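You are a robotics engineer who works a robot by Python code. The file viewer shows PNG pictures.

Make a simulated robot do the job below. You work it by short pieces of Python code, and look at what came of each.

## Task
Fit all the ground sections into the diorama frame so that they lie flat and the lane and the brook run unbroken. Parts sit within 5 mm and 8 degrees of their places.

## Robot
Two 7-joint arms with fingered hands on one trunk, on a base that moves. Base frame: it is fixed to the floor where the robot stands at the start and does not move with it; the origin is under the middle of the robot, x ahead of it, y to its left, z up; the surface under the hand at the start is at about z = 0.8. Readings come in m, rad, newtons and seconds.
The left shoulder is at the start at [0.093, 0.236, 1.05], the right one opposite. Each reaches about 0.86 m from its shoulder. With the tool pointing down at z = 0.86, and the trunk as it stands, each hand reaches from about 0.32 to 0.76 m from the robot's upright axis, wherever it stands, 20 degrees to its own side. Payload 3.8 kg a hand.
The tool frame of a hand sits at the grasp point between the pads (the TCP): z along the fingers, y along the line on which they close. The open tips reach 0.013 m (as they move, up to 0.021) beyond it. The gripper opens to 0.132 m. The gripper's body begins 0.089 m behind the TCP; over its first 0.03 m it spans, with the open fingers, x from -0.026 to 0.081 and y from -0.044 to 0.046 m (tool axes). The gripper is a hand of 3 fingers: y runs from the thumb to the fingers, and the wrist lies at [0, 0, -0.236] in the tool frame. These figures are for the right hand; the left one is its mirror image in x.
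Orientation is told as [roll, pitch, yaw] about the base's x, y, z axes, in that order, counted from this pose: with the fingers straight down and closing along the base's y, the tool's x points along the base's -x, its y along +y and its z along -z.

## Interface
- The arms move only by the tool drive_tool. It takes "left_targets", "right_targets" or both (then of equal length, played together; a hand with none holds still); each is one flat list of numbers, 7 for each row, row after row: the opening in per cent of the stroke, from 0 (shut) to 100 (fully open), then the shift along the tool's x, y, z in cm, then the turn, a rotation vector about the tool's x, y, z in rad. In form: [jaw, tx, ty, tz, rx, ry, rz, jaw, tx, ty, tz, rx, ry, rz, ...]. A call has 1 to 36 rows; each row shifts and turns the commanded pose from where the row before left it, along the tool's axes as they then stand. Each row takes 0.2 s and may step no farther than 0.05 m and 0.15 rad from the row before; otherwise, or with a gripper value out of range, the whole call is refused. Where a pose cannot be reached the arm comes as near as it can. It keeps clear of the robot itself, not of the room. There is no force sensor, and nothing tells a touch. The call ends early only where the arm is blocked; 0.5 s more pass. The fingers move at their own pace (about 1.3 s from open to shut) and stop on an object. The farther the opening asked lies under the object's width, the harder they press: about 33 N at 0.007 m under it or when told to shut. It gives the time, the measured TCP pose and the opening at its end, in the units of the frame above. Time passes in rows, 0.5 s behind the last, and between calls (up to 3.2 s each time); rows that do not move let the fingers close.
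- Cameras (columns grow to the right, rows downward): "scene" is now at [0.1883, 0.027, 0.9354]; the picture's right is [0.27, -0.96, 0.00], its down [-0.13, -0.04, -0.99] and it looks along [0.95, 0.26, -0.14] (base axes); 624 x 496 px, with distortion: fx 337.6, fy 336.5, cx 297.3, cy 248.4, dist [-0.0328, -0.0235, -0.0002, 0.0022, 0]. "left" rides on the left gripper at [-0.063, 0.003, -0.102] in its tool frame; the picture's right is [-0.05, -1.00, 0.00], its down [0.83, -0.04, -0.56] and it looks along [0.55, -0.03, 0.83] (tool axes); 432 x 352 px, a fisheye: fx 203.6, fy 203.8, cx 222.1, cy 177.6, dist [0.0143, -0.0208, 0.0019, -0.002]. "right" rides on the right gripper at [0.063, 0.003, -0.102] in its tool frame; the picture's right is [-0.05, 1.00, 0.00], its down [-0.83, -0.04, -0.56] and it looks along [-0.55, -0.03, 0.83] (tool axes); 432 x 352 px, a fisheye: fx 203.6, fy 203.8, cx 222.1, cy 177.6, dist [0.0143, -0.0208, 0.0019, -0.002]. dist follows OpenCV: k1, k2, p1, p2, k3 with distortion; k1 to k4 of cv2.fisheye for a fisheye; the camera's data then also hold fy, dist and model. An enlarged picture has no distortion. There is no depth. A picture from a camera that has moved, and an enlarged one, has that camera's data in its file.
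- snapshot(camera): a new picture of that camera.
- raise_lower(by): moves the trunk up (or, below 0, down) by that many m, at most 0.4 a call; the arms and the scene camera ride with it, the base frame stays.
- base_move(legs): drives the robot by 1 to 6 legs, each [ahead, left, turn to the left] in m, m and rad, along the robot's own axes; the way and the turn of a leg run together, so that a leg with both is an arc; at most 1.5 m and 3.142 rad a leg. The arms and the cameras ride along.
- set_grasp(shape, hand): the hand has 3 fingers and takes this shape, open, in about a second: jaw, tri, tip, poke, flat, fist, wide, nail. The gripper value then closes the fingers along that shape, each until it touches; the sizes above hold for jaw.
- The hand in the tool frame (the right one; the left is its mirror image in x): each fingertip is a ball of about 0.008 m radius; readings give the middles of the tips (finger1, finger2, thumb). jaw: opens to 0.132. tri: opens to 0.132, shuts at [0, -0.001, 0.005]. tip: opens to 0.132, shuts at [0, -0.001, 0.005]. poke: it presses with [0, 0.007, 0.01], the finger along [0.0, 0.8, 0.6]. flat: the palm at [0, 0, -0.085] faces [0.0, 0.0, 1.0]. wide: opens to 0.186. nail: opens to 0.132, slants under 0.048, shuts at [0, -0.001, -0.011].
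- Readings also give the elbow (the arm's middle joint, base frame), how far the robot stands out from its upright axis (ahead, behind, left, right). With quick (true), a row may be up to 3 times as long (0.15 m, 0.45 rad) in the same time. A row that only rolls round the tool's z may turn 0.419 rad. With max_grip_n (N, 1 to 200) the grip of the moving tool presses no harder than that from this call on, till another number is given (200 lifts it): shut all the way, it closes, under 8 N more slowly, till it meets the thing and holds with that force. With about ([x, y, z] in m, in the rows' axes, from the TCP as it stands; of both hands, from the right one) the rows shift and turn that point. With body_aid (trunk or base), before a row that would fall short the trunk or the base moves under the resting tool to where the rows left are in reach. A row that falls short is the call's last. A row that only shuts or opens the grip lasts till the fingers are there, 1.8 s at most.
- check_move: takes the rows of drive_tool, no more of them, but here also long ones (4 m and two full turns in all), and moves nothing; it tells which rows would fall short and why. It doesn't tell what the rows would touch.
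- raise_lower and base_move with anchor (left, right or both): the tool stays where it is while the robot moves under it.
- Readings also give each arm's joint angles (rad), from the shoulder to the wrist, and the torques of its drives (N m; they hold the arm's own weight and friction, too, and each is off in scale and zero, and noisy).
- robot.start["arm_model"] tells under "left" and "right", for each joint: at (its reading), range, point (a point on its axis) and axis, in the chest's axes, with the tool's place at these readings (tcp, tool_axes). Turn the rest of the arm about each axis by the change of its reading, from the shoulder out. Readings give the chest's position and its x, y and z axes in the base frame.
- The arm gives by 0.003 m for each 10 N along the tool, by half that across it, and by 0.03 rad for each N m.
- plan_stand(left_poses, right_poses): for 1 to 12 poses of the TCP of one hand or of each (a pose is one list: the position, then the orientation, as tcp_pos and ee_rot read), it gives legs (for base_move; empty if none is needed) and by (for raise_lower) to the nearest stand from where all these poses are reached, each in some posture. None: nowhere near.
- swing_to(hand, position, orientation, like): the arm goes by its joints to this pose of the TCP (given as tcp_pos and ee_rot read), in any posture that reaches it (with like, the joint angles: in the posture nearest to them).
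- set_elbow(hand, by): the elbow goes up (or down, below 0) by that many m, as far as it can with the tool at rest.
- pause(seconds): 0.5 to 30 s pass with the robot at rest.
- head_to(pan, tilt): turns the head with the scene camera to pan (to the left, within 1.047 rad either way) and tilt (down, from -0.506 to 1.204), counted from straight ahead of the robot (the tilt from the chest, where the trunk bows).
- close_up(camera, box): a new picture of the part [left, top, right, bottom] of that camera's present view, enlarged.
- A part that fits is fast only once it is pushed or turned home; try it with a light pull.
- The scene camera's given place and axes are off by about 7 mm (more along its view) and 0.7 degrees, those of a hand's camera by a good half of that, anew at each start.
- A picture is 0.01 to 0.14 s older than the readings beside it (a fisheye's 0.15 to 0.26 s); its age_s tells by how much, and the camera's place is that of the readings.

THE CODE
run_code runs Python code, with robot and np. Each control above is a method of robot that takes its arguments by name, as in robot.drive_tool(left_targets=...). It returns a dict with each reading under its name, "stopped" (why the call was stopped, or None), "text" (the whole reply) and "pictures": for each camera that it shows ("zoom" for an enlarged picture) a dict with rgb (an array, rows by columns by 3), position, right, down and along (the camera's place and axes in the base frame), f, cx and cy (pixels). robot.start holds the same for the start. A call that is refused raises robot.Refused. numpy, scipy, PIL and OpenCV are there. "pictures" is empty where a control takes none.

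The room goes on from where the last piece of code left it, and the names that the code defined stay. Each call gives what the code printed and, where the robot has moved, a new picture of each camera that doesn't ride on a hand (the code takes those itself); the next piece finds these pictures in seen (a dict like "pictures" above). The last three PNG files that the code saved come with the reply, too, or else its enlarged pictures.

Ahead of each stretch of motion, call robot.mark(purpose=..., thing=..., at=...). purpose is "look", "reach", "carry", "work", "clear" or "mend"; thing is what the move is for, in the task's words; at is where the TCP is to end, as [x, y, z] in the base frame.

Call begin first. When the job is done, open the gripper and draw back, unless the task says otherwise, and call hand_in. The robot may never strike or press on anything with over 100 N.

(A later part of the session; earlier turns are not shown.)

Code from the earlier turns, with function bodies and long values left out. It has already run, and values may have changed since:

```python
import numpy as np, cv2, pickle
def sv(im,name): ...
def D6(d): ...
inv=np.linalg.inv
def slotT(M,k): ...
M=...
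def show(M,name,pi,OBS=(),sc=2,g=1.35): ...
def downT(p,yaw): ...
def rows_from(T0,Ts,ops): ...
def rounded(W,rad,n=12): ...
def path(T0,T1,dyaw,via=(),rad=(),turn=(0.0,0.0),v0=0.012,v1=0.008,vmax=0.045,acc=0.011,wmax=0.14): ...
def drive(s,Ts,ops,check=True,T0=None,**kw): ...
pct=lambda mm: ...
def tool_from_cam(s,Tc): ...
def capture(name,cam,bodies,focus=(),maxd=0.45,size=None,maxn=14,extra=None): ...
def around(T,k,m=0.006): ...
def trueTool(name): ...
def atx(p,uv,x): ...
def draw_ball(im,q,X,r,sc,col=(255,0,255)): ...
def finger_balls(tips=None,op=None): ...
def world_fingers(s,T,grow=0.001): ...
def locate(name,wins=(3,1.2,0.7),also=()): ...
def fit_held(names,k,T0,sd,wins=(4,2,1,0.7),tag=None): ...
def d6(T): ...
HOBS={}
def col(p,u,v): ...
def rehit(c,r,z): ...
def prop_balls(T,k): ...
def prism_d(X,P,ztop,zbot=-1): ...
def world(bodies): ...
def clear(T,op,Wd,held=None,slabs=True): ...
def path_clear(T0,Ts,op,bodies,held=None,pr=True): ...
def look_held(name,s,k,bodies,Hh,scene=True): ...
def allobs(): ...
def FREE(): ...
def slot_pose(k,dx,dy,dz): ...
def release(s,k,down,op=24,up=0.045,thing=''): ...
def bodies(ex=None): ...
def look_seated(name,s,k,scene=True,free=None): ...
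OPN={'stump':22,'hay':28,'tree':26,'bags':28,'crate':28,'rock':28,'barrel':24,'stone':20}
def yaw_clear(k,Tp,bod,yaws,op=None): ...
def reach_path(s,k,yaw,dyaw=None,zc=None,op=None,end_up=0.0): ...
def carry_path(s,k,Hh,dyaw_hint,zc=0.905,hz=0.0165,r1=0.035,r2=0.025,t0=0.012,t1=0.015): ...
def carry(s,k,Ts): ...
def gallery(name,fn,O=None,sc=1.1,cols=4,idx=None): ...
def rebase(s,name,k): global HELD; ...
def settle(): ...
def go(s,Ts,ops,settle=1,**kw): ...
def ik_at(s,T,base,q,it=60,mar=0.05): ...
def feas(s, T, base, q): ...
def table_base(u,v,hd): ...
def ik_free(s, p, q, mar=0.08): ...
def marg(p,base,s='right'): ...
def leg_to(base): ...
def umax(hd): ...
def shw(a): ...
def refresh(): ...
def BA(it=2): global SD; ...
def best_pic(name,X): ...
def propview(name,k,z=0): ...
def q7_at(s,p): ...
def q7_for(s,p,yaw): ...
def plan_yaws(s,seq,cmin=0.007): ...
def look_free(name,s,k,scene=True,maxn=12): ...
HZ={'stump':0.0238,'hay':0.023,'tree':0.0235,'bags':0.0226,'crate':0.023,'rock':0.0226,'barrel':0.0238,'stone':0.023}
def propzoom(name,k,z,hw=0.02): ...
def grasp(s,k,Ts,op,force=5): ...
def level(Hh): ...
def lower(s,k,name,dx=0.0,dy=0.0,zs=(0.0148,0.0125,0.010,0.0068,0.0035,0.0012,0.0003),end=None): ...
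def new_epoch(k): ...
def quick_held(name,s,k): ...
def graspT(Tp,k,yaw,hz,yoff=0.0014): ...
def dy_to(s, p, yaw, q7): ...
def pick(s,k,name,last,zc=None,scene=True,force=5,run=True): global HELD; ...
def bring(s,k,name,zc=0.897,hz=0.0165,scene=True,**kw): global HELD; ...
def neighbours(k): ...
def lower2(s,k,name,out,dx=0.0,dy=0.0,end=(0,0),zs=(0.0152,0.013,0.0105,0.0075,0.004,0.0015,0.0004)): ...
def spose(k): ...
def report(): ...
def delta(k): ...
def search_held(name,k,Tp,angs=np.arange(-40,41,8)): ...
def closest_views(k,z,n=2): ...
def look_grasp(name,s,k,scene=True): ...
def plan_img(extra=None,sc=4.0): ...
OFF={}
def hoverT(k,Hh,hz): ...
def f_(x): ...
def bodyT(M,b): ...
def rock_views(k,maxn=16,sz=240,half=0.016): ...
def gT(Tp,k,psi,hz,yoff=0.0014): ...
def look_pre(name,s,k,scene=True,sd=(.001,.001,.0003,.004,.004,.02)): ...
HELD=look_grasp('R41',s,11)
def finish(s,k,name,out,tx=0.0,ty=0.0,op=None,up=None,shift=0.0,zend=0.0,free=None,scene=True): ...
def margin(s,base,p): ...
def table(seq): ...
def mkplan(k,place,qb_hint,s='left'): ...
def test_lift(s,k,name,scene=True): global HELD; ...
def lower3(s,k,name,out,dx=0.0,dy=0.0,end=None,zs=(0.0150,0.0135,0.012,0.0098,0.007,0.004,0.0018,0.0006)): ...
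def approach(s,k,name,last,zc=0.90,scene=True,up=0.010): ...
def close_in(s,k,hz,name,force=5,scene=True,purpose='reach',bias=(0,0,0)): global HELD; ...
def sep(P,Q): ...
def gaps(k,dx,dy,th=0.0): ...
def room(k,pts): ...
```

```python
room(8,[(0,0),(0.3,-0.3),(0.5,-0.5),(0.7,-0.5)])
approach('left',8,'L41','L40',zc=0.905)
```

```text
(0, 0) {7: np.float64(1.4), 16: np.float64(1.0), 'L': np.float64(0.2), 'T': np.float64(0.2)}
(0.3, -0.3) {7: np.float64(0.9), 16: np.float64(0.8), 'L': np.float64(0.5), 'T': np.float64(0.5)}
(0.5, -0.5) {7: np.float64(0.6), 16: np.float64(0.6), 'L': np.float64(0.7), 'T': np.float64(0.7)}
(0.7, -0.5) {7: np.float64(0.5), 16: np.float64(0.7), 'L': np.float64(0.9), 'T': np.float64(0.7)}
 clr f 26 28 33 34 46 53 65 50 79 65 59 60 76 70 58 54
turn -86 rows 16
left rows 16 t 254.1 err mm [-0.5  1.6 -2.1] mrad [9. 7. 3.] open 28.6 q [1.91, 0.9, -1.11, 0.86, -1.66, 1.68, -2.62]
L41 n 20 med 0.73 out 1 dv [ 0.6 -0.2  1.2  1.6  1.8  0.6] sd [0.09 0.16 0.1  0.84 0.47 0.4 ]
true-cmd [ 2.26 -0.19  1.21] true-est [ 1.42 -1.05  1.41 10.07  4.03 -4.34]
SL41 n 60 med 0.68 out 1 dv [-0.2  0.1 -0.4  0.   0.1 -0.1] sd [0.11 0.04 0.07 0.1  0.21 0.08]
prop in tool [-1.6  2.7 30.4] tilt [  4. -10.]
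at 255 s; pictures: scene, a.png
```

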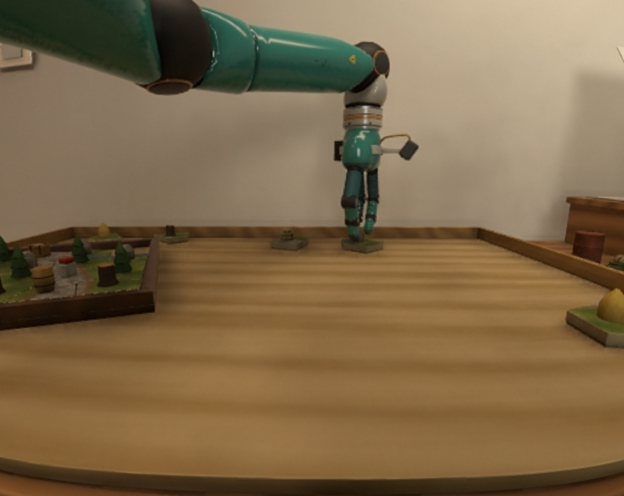

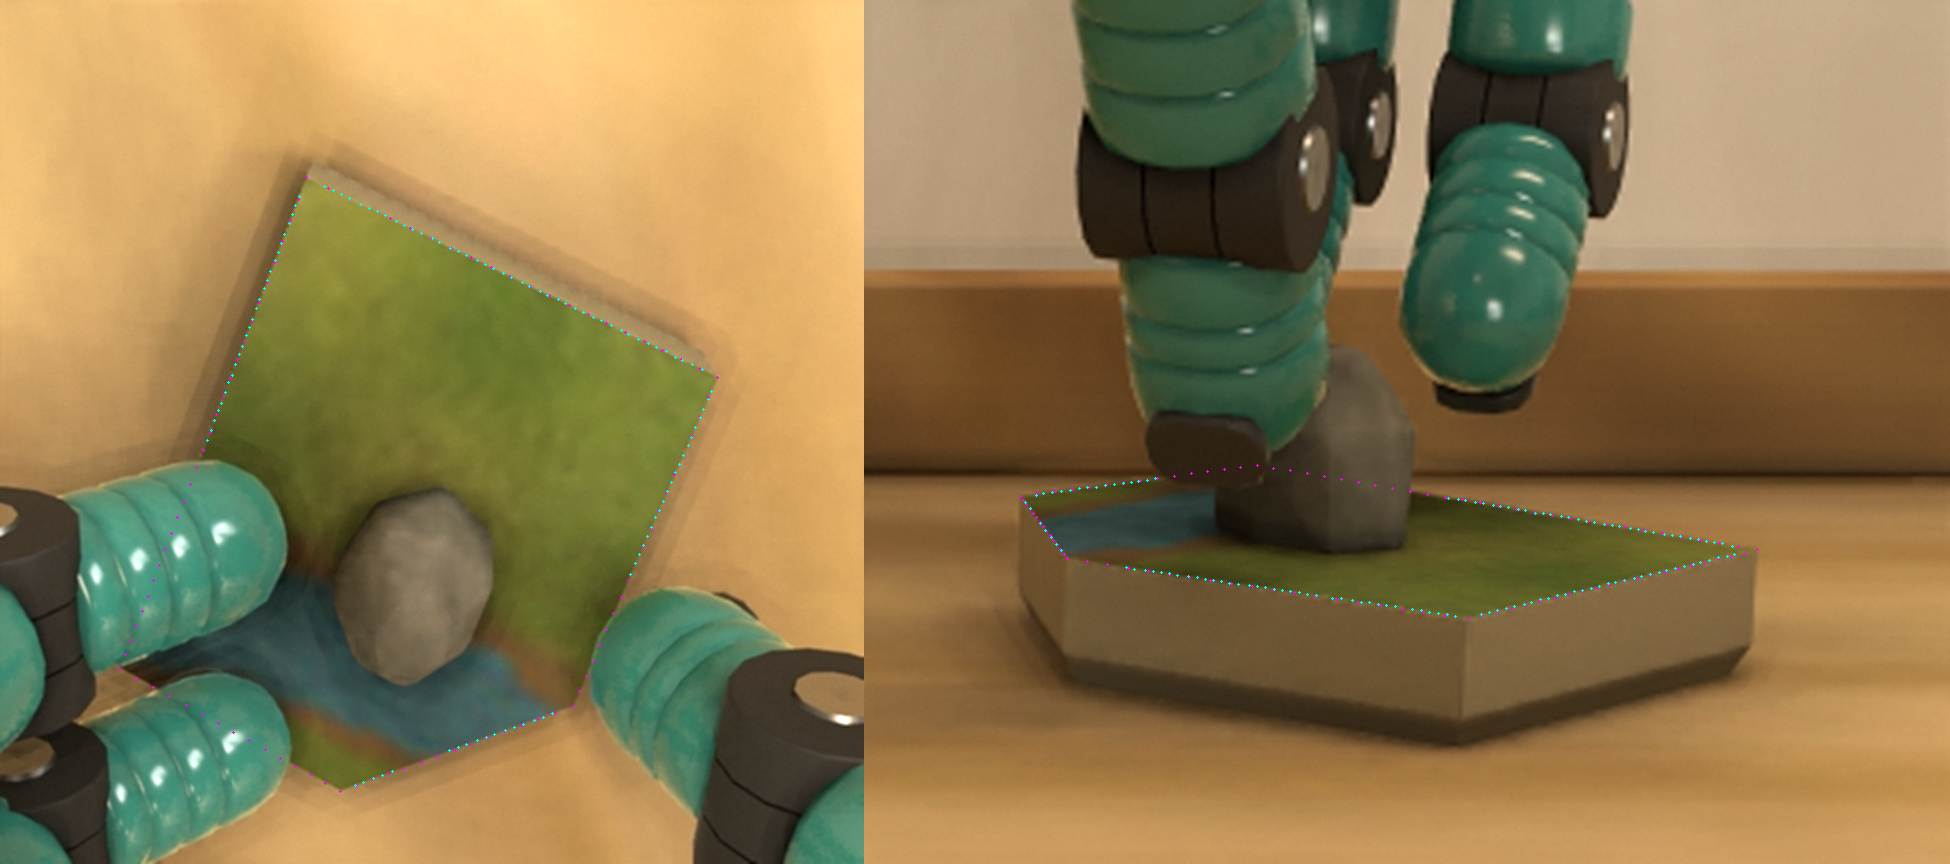

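```python
close_in('left',8,0.0211,'L42')
```

```text
left rows 5 t 257.2 err mm [ 0.5 -2.1  0.8] mrad [-0. -3. -3.] open 4.6 q [1.9, 0.91, -1.11, 0.88, -1.67, 1.66, -2.62]
L42 n 23 med 0.68 out 1 dv [0.2 0.5 0.1 1.5 1.7 0.6] sd [0.17 0.19 0.22 0.97 0.75 0.64]
true-cmd [ 2.94 -1.04  1.26] true-est [-0.77  0.81 -0.06 -2.17 -0.53  3.65]
SL42 n 56 med 0.79 out 1 dv [-0.3  0.1 -0.4  0.1  0.3 -0.2] sd [0.11 0.04 0.08 0.12 0.22 0.09]
search (98, 0)
held 8 [('L42', 1, 12, 1.1), ('L42', 2, 20, 0.5), ('L42', 3, 44, 0.4), ('L42', 4, 22, 0.5), ('SL42', 0, 14, 0.9), ('SL42', 1, 9, 0.2), ('SL42', 2, 41, 0.2), ('SL42', 3, 28, 0.4), ('SL42', 4, 24, 0.6)]
  d [-0.01 -0.05 -0.11 -4.29 -4.55 -0.78] sd [0.04 0.04 0.04 1.64 2.3  2.33]
moved on the tray [-1.7 -0.3 -0.   3.8 -0.2 66.2] prop in tool [ 0.4  1.9 21.1] tilt in tool [3. 4.] tips [[-0.0119, 0.0119, 0.0057], [0.0126, 0.0122, 0.0063], [0.0, -0.0128, 0.0056]]
at 257 s; pictures: scene, a.png
```

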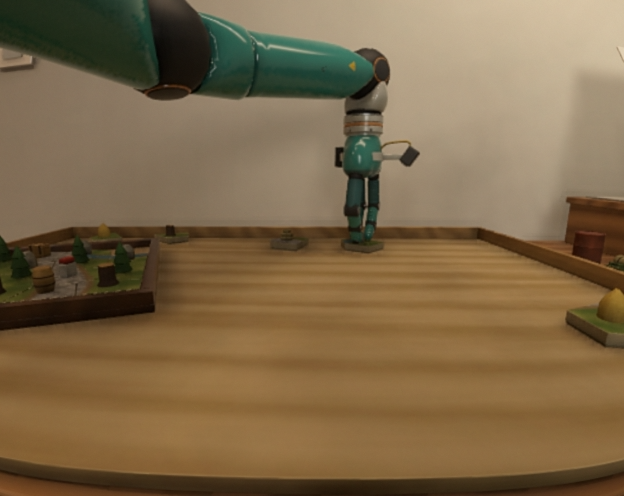

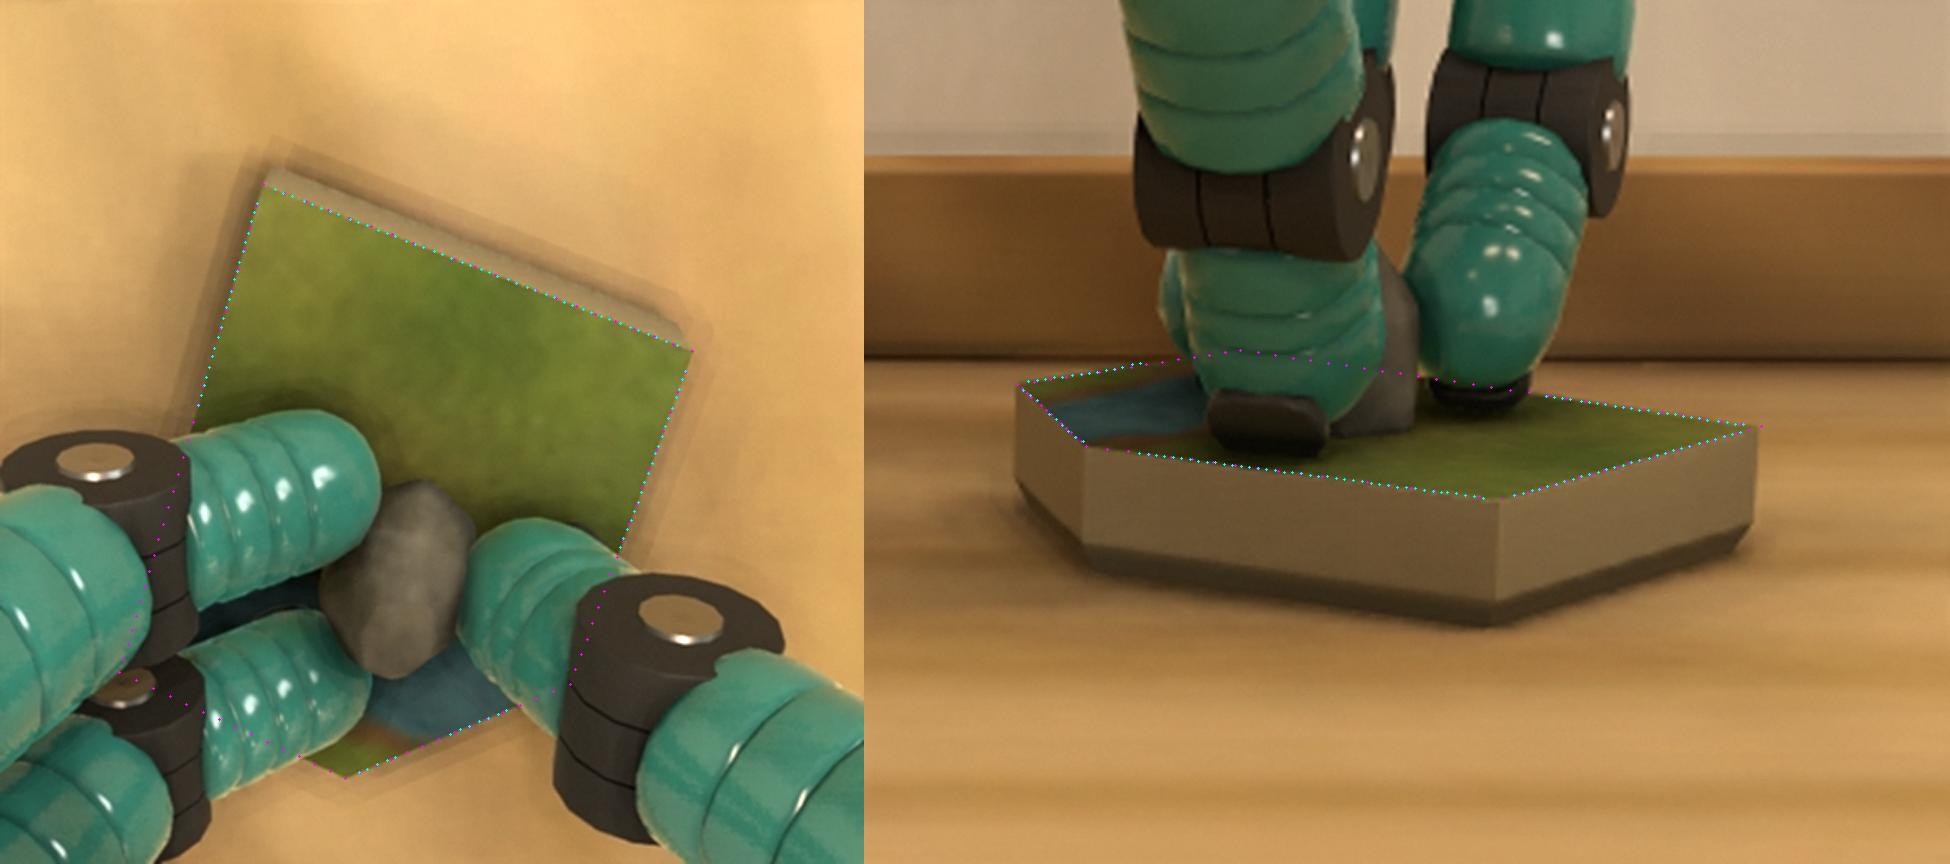

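```python
OFF[8]=(0.0012,0.0006)
bring('left',8,'L43',zc=0.903,hz=0.0175)
```

```text
turn 155 rows 24
 clr f 61 66 81 72 61 57 57 57 62 72 82 50 71 63 61 61 57 48 46 47 42 39 30 24
 clr h 57 58 61 50 41 35 36 39 39 45 61 50 50 47 47 47 35 30 28 26 24 20 15 5(rim)
left rows 24 t 262.9 err mm [-0.5 -0.4 -0.9] mrad [ 4. -1. -6.] open 5.2 q [1.49, 2.28, -1.38, 1.75, -1.13, 1.25, -0.5]
L43 n 70 med 1.03 out 2 dv [-0.5  0.8 -0.5 -1.1 -0.4 -0.6] sd [0.03 0.03 0.03 0.15 0.14 0.1 ]
true-cmd [ 0.92 -1.04 -0.42] true-est [ 0.19  1.33  2.41 -0.45 -5.02  4.32]
held 8 [('L43', 1, 8, 0.8), ('L43', 2, 22, 0.2), ('L43', 3, 47, 0.3), ('L43', 4, 23, 1.3)]
  d [-0.35  0.55  0.71 35.93  8.76 33.6 ] sd [ 0.1   0.1   0.44  7.15 18.44  4.81]
SL43 n 54 med 0.68 out 1 dv [-0.3  0.2 -0.5  0.   0.3 -0. ] sd [0.12 0.04 0.09 0.12 0.23 0.09]
held 8 [('L43', 1, 8, 1.9), ('L43', 2, 22, 1.0), ('L43', 3, 46, 0.3), ('L43', 4, 23, 2.9), ('SL43', 0, 18, 3.0), ('SL43', 1, 20, 4.8), ('SL43', 2, 3, 0.5), ('SL43', 3, 8, 0.3)]
  d [-0.22  0.5   1.07 15.56 42.26 26.8 ] sd [0.06 0.06 0.13 2.74 8.61 3.13]
held vs slot [-0.26  0.63 16.19 20.31 44.09 22.54]  slip [-0.2  0.5  1.1 15.6 42.3 26.8]
at 263 s; pictures: scene, a.png
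```

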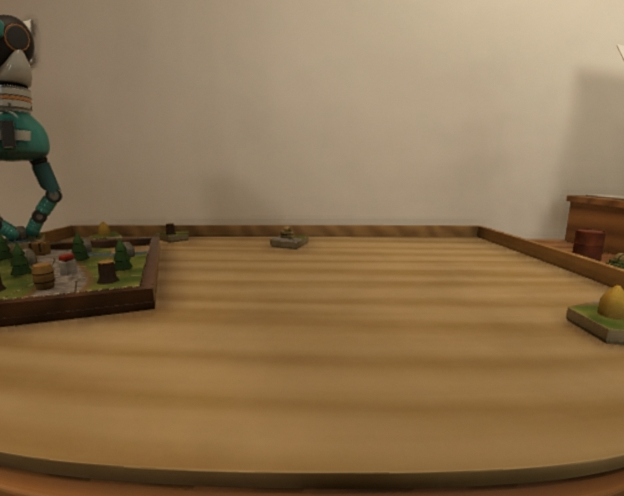

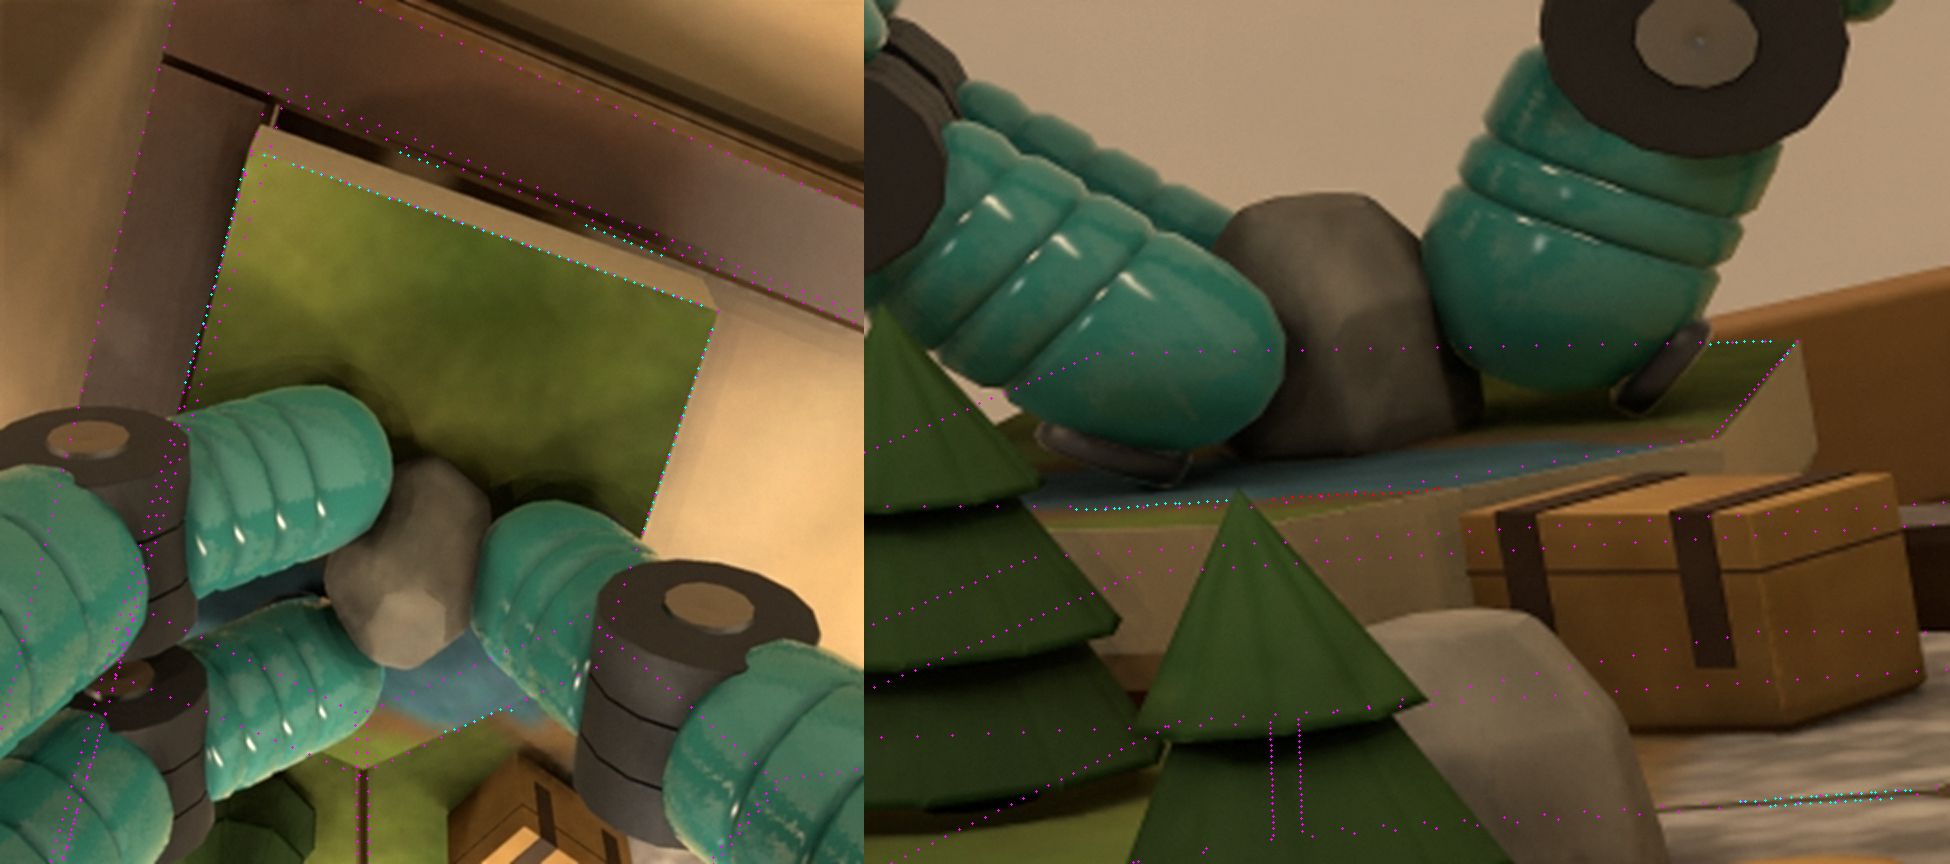

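```python
k=8; Tt=trueTool('L43'); Th0=Tt@HELD@D6(np.array([-0.0003,0.0004,0.0003,0.036,0.0,0.033]))
Th=fit_held(['L43','SL43'],k,Th0,[.001,.001,.001,.02,.03,.02],wins=(0.8,0.7,0.5)); print((d6(inv(slotT(M,k))@Th)*1000).round(2))
sv(np.hstack([show(M,'L43',0,HOBS['L43'],2),show(M,'SL43',0,HOBS['L43'],1.74)[:864]]),'a.png')
```

```text
held 8 [('L43', 1, 8, 0.8), ('L43', 2, 22, 0.5), ('L43', 3, 47, 0.4), ('L43', 4, 23, 3.7), ('SL43', 0, 15, 0.6), ('SL43', 1, 10, 2.2), ('SL43', 2, 3, 0.9), ('SL43', 3, 8, 0.1)]
  d [ 0.17 -0.05 -0.18 -7.61  9.68 -0.25] sd [0.05 0.05 0.1  2.28 6.71 2.79]
[-0.17  0.49 15.24 32.92 11.34 28.57]
at 263 s; pictures: a.png
```

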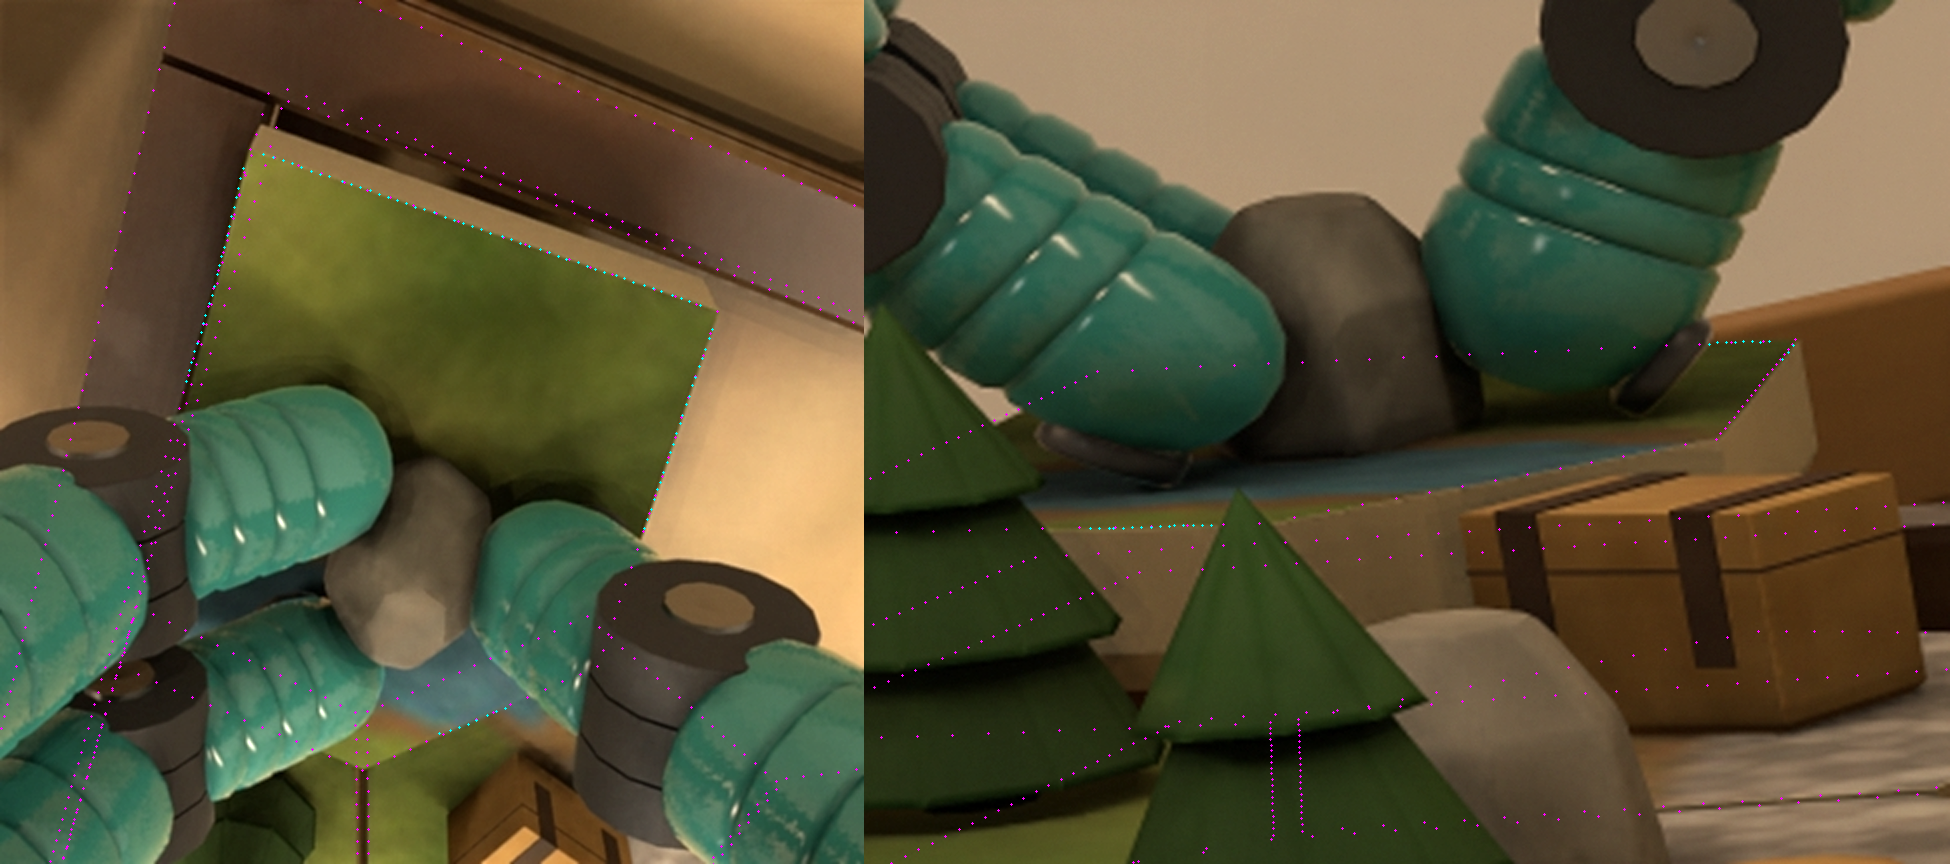

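```python
lower3('left',8,'L43','L44',dx=0.0005,dy=-0.0008,end=(0.0,-0.0005),zs=(0.0144,0.013,0.0112,0.009,0.0065,0.0038,0.0016,0.0002))
```

```text
held vs slot [-0.17  0.49 15.24 32.92 11.34 28.57]
left rows 9 t 265.4 err mm [ 2.8 -0.9  1.2] mrad [ 1. -2.  6.] open 5.2 q [1.48, 2.25, -1.41, 1.72, -1.1, 1.22, -0.55]
L44 n 21 med 0.76 out 1 dv [-0.8 -0.8 -0.9 -1.2 -1.6  0.6] sd [0.05 0.05 0.06 0.25 0.23 0.22]
true-est [-0.47 -1.87 -0.73  3.22 -2.58 -3.82]
held 8 [('L44', 2, 23, 0.2), ('L44', 3, 48, 0.2), ('L44', 4, 24, 0.5)]
  d [-0.11  0.29  0.18  4.07 -5.66 -4.31] sd [0.06 0.08 0.25 9.91 9.51 3.12]
held vs slot [ 1.59  0.83  1.09  7.42 -7.92 -0.4 ]  slip [-0.1  0.3  0.2  4.1 -5.7 -4.3]
at 266 s; pictures: scene, a.png
```

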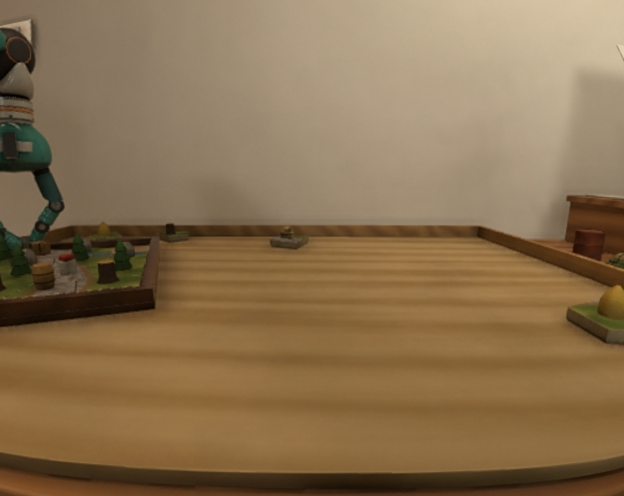

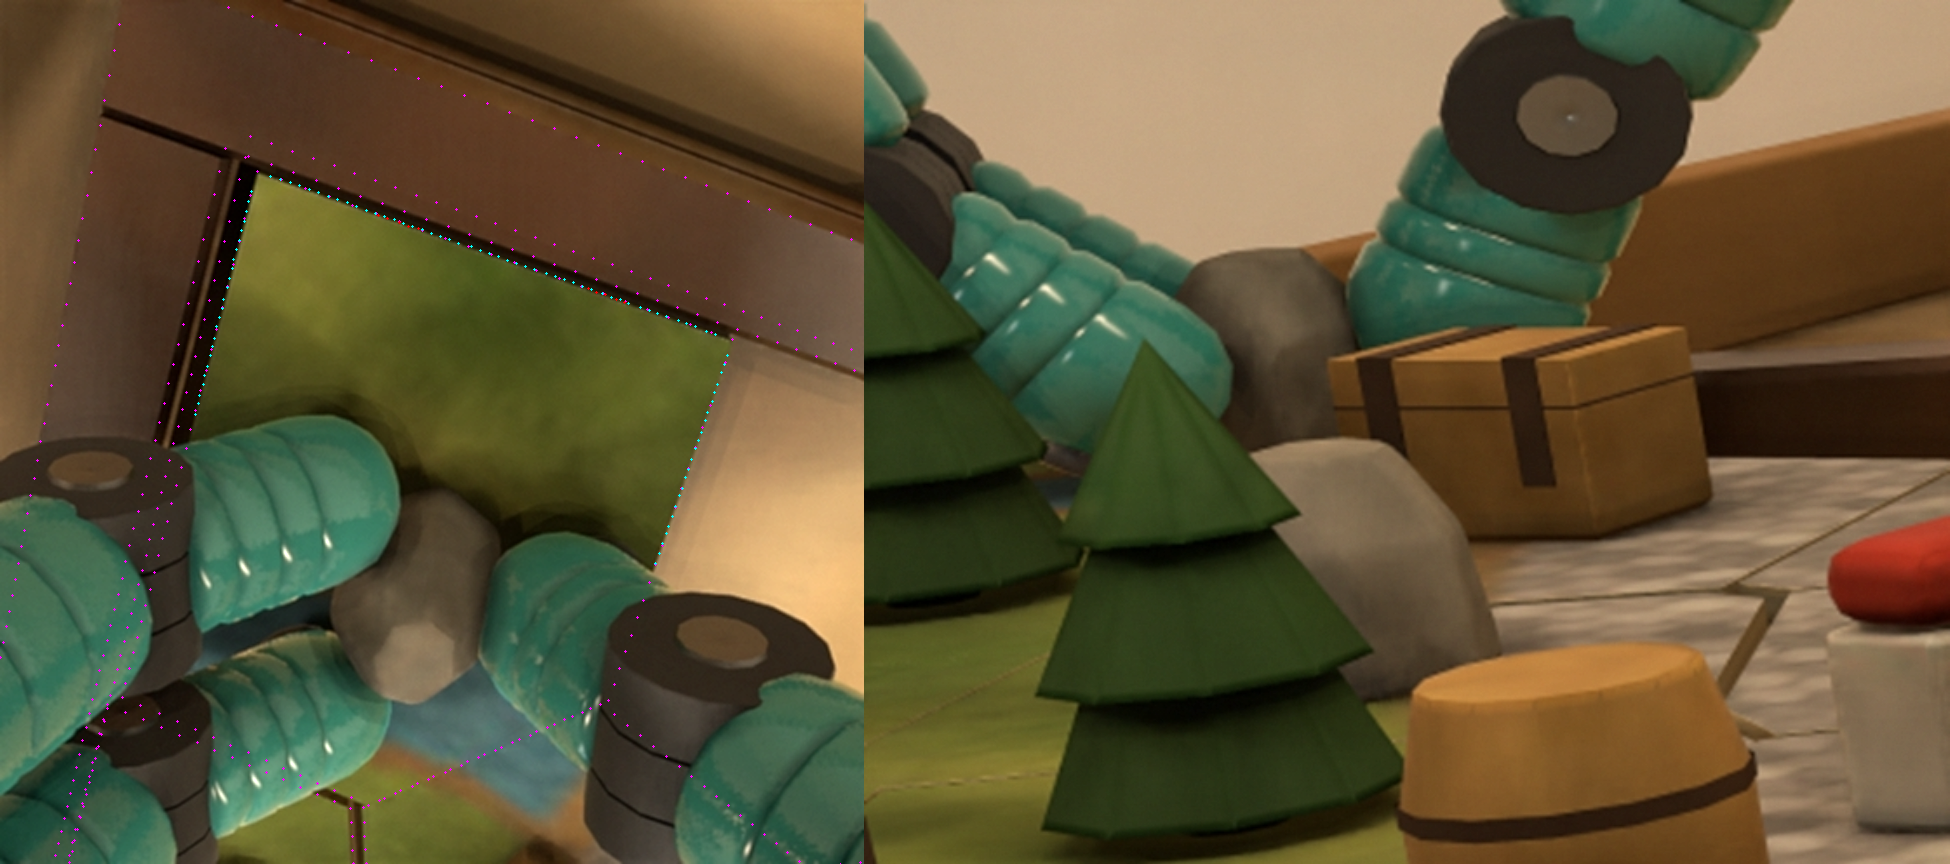

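```python
finish('left',8,'L44','L45',tx=-0.2e-3,ty=0.2e-3,op=21,zend=0.0002,up=0.052)
```

```text
now [ 1.63  0.71  0.96  3.34 -2.26 -0.39] move [-1.58  1.06 -0.76]
left rows 8 t 268.8 err mm [0.5 0.6 0.8] mrad [0. 2. 2.] open 21.6 q [1.54, 2.29, -1.32, 1.69, -1.09, 1.38, -0.56]
L45 83 dv [-0.8  0.6 -0.4  0.6  0.4  0.6] true-cmd [ 1.54 -1.32  0.92] true-est [ 0.15  1.14 -0.63  0.57 -0.52 -0.91]
s_8 [-0.36 -0.58  5.45] sd [0.04 0.04 1.96]
s2_7_2 [ 0.73 -0.13 -3.04] sd [0.04 0.06 2.45]
s2_16_1 [ 0.13  0.2  -0.19] sd [0.05 0.06 3.86]
out [('L45', (('seat2', 11, 3), 3), -3.9), ('L45', (('seat2', 16, 1), 1), 4.5), ('SL45', ('frame', ('ib', 2)), 4.6)]
obs 8466 med 0.42 out 75
seated {1: [-0.6, -0.1, 0.7], 2: [0.3, 0.4, 3.5], 5: [-0.1, -0.8, 3.9], 7: [0.7, -0.1, -2.7], 8: [-0.4, -0.6, 5.5], 9: [-0.0, -0.5, -0.1], 10: [0.1, 0.0, 1.4], 11: [0.8, 0.8, -1.8], 12: [0.1, -0.3, -4.6], 13: [-0.6, 0.1, 0.0], 14: [0.2, -0.1, -8.6], 15: [0.1, -1.0, -5.7], 16: [0.1, 0.2, 0.1], 18: [-0.2, -1.0, -1.3], 19: [0.1, 0.3, -5.5]}
at 269 s; pictures: scene, a.png
```

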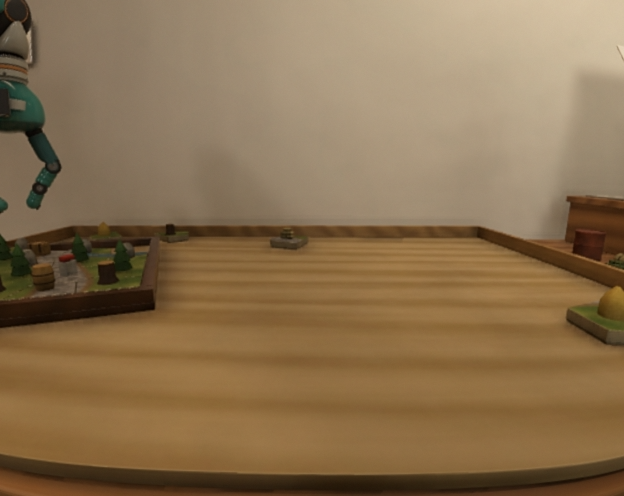

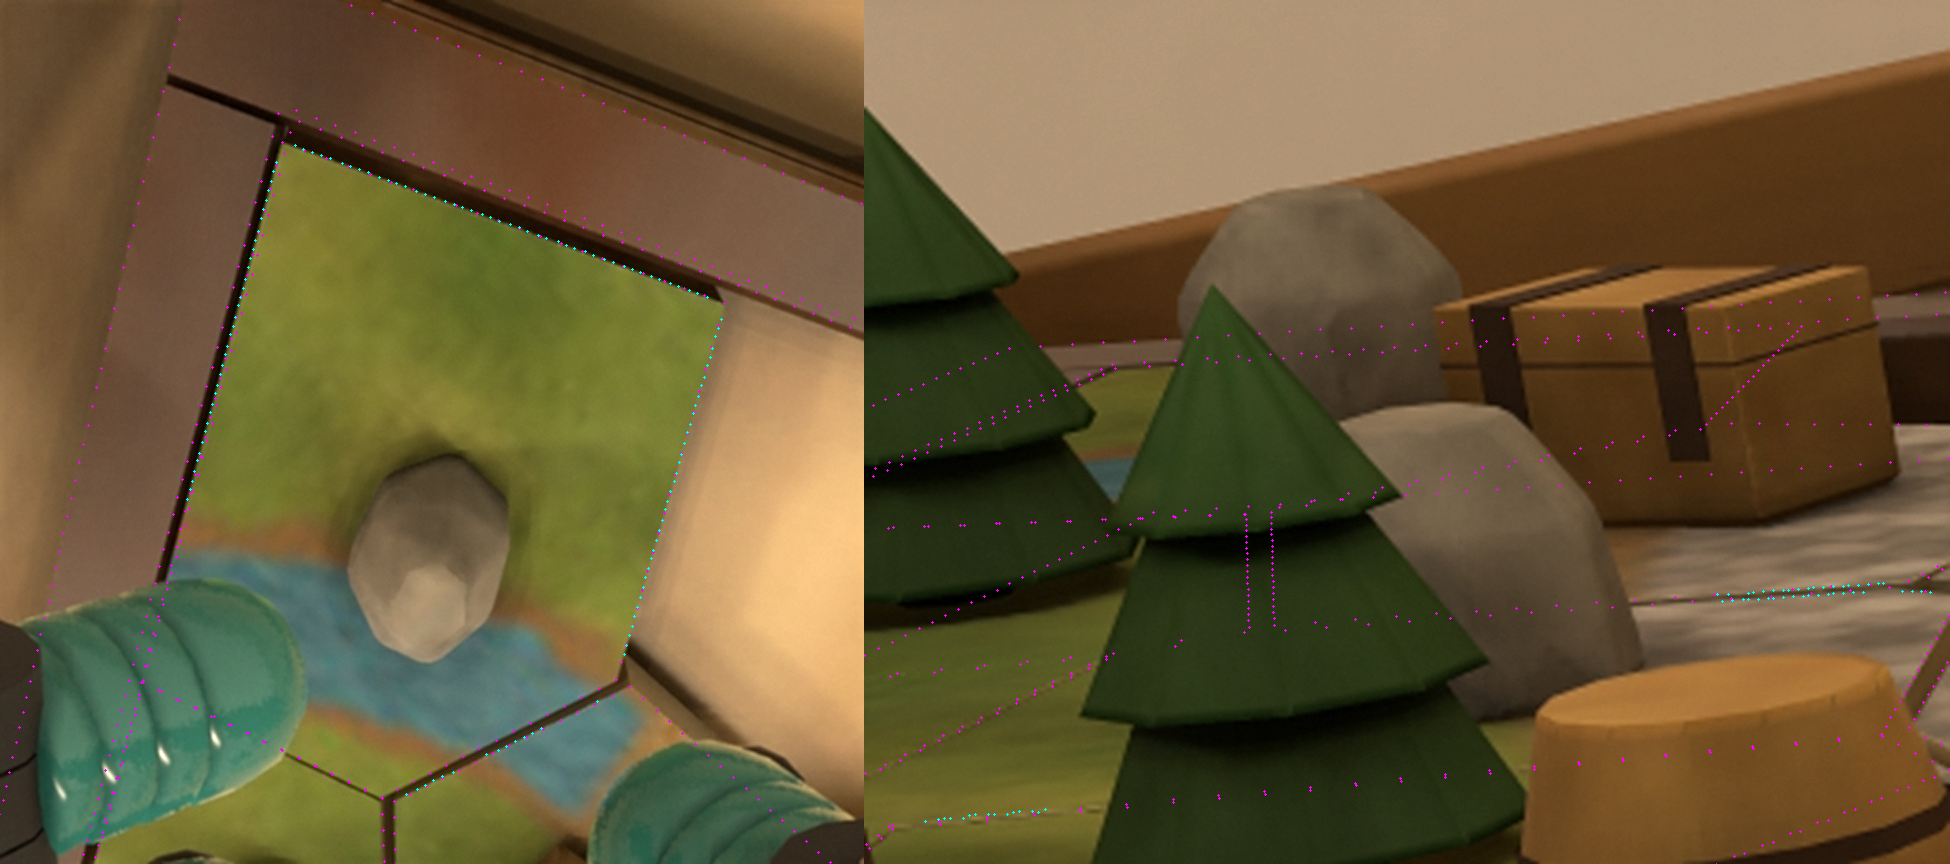

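```python
sv(rock_views(6,12,300),'a.png'); room(6,[(0,0),(0,-0.3),(0.3,0),(0.5,0),(0,0.3),(1,0)]); print(HZ)
```

```text
(0, 0) {7: np.float64(0.7), 8: np.float64(1.2), 11: np.float64(0.5), 'T': np.float64(0.2)}
(0, -0.3) {7: np.float64(0.4), 8: np.float64(1.2), 11: np.float64(0.3), 'T': np.float64(0.5)}
(0.3, 0) {7: np.float64(0.8), 8: np.float64(1.5), 11: np.float64(0.4), 'T': np.float64(0.2)}
(0.5, 0) {7: np.float64(0.9), 8: np.float64(1.7), 11: np.float64(0.3), 'T': np.float64(0.2)}
(0, 0.3) {7: np.float64(0.9), 8: np.float64(1.3), 11: np.float64(0.8), 'T': np.float64(-0.1)}
(1, 0) {7: np.float64(1.1), 8: np.float64(2.2), 11: np.float64(0.0), 'T': np.float64(0.2)}
{'stump': 0.0238, 'hay': 0.023, 'tree': 0.022, 'bags': 0.0226, 'crate': 0.022, 'rock': 0.0218, 'barrel': 0.0238, 'stone': 0.023}
at 269 s; pictures: a.png
```

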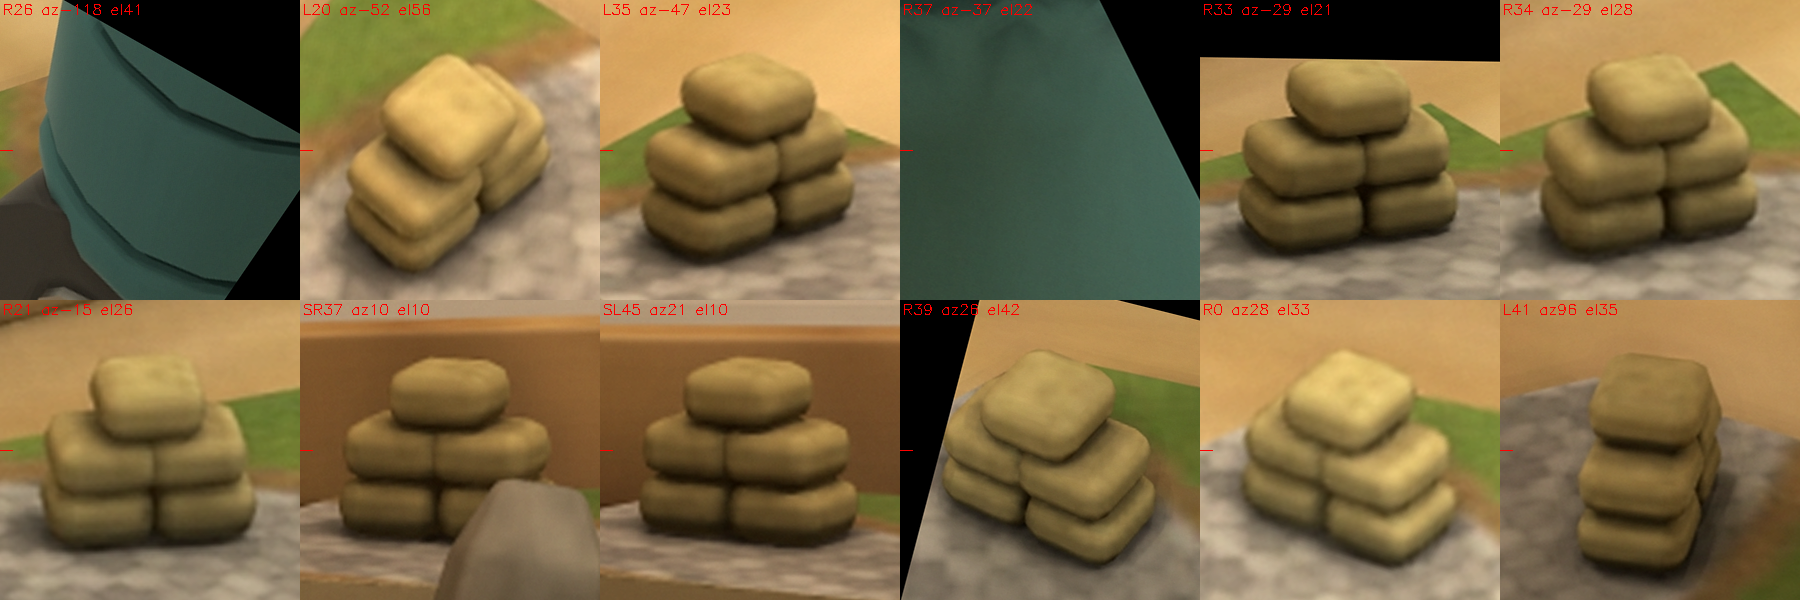

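```python
HZ['bags']=0.0215; OPN['bags']=25
approach('left',6,'L46','L45',zc=0.90)
```

```text
clr f 36 37 38 43 56 56 50 50 50 50 50 50
turn 27 rows 12
left rows 12 t 272.1 err mm [ 0.1 -2.8 -0.7] mrad [-5.  5. -6.] open 26.3 q [1.79, 1.2, -1.06, 1.1, -1.6, 1.67, 0.45]
L46 n 4 med 0.32 out 0 dv [ 0.1 -0.3  0.1  0.8  0.3 -0.3] sd [0.27 0.27 0.14 1.72 1.8  1.68]
true-cmd [ 2.71 -2.82 -0.6 ] true-est [ 2.32 -0.4   0.97 -1.6   2.95  4.74]
SL46 n 54 med 0.81 out 1 dv [-0.2  0.1 -0.3  0.3  0.3 -0.2] sd [0.11 0.04 0.09 0.12 0.22 0.09]
prop in tool [-2.4  1.8 30.5] tilt [3. 2.]
at 273 s; pictures: scene, a.png
```

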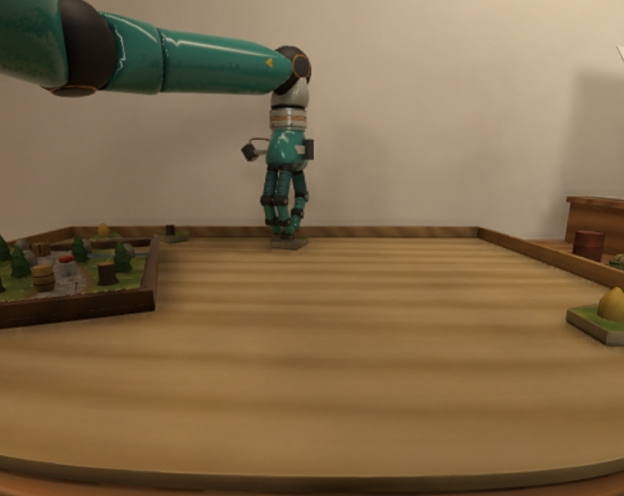

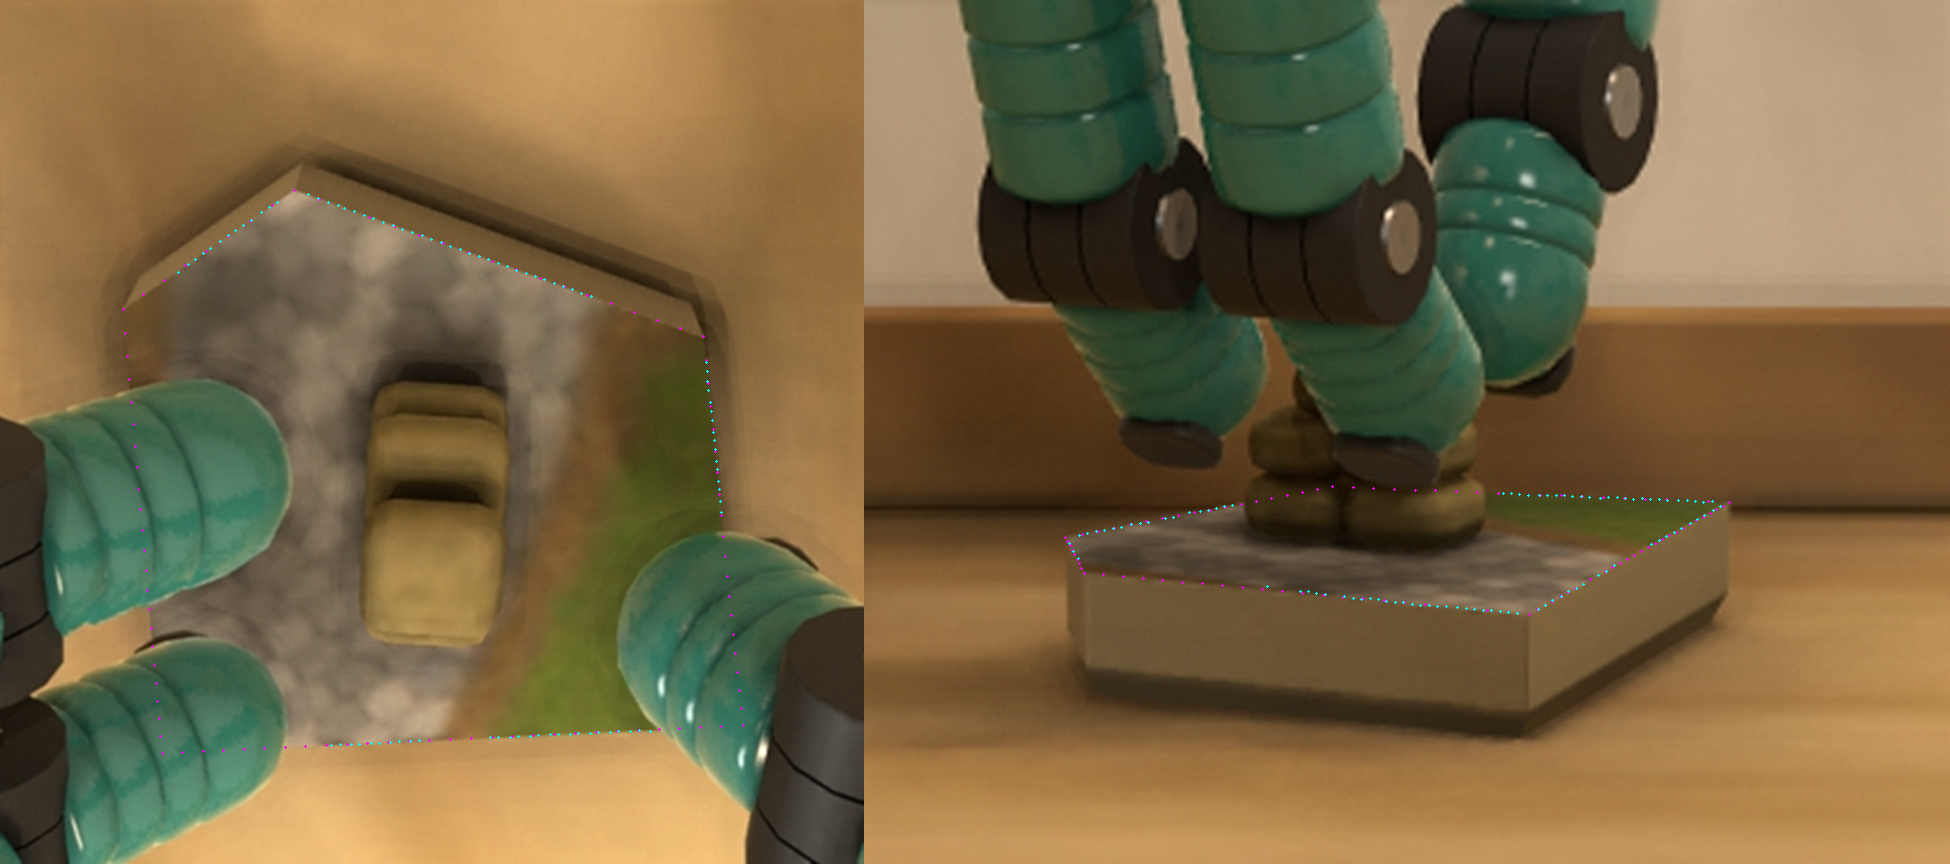

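```python
close_in('left',6,0.0211,'L47',bias=(0,-0.0008,-0.0005))
```

```text
left rows 5 t 274.7 err mm [-1.   1.8  1.6] mrad [-5.  5.  3.] open 9.3 q [1.76, 1.2, -1.06, 1.11, -1.6, 1.65, 0.45]
L47 n 0 med 0.00 out 0 dv [0. 0. 0. 0. 0. 0.] sd [0. 0. 0. 0. 0. 0.]
true-cmd [ 2.06 -1.18 -0.28] true-est [-1.54  0.84 -0.32 -1.79  3.22 -3.41]
SL47 n 50 med 0.79 out 1 dv [-0.1  0.1 -0.3  0.2  0.2 -0.2] sd [0.12 0.05 0.1  0.16 0.22 0.11]
search (74, -16)
held 6 [('L47', 0, 30, 0.5), ('L47', 1, 13, 0.4), ('L47', 3, 17, 0.8), ('L47', 4, 14, 0.7), ('SL47', 0, 7, 1.2), ('SL47', 1, 3, 1.4), ('SL47', 2, 32, 3.8), ('SL47', 3, 19, 0.6), ('SL47', 4, 22, 0.3)]
  d [-0.03 -0.02  0.09  1.07 -1.35  2.92] sd [0.04 0.03 0.05 1.98 2.42 3.21]
moved on the tray [ -1.7  -0.1   0.3   6.   -0.6 -15.2] prop in tool [ 0.4 -1.2 20.6] tilt in tool [-3.  2.] tips [[-0.0117, 0.0107, 0.0048], [0.0133, 0.0124, 0.0047], [-0.0008, -0.0145, 0.0047]]
at 275 s; pictures: scene, a.png
```

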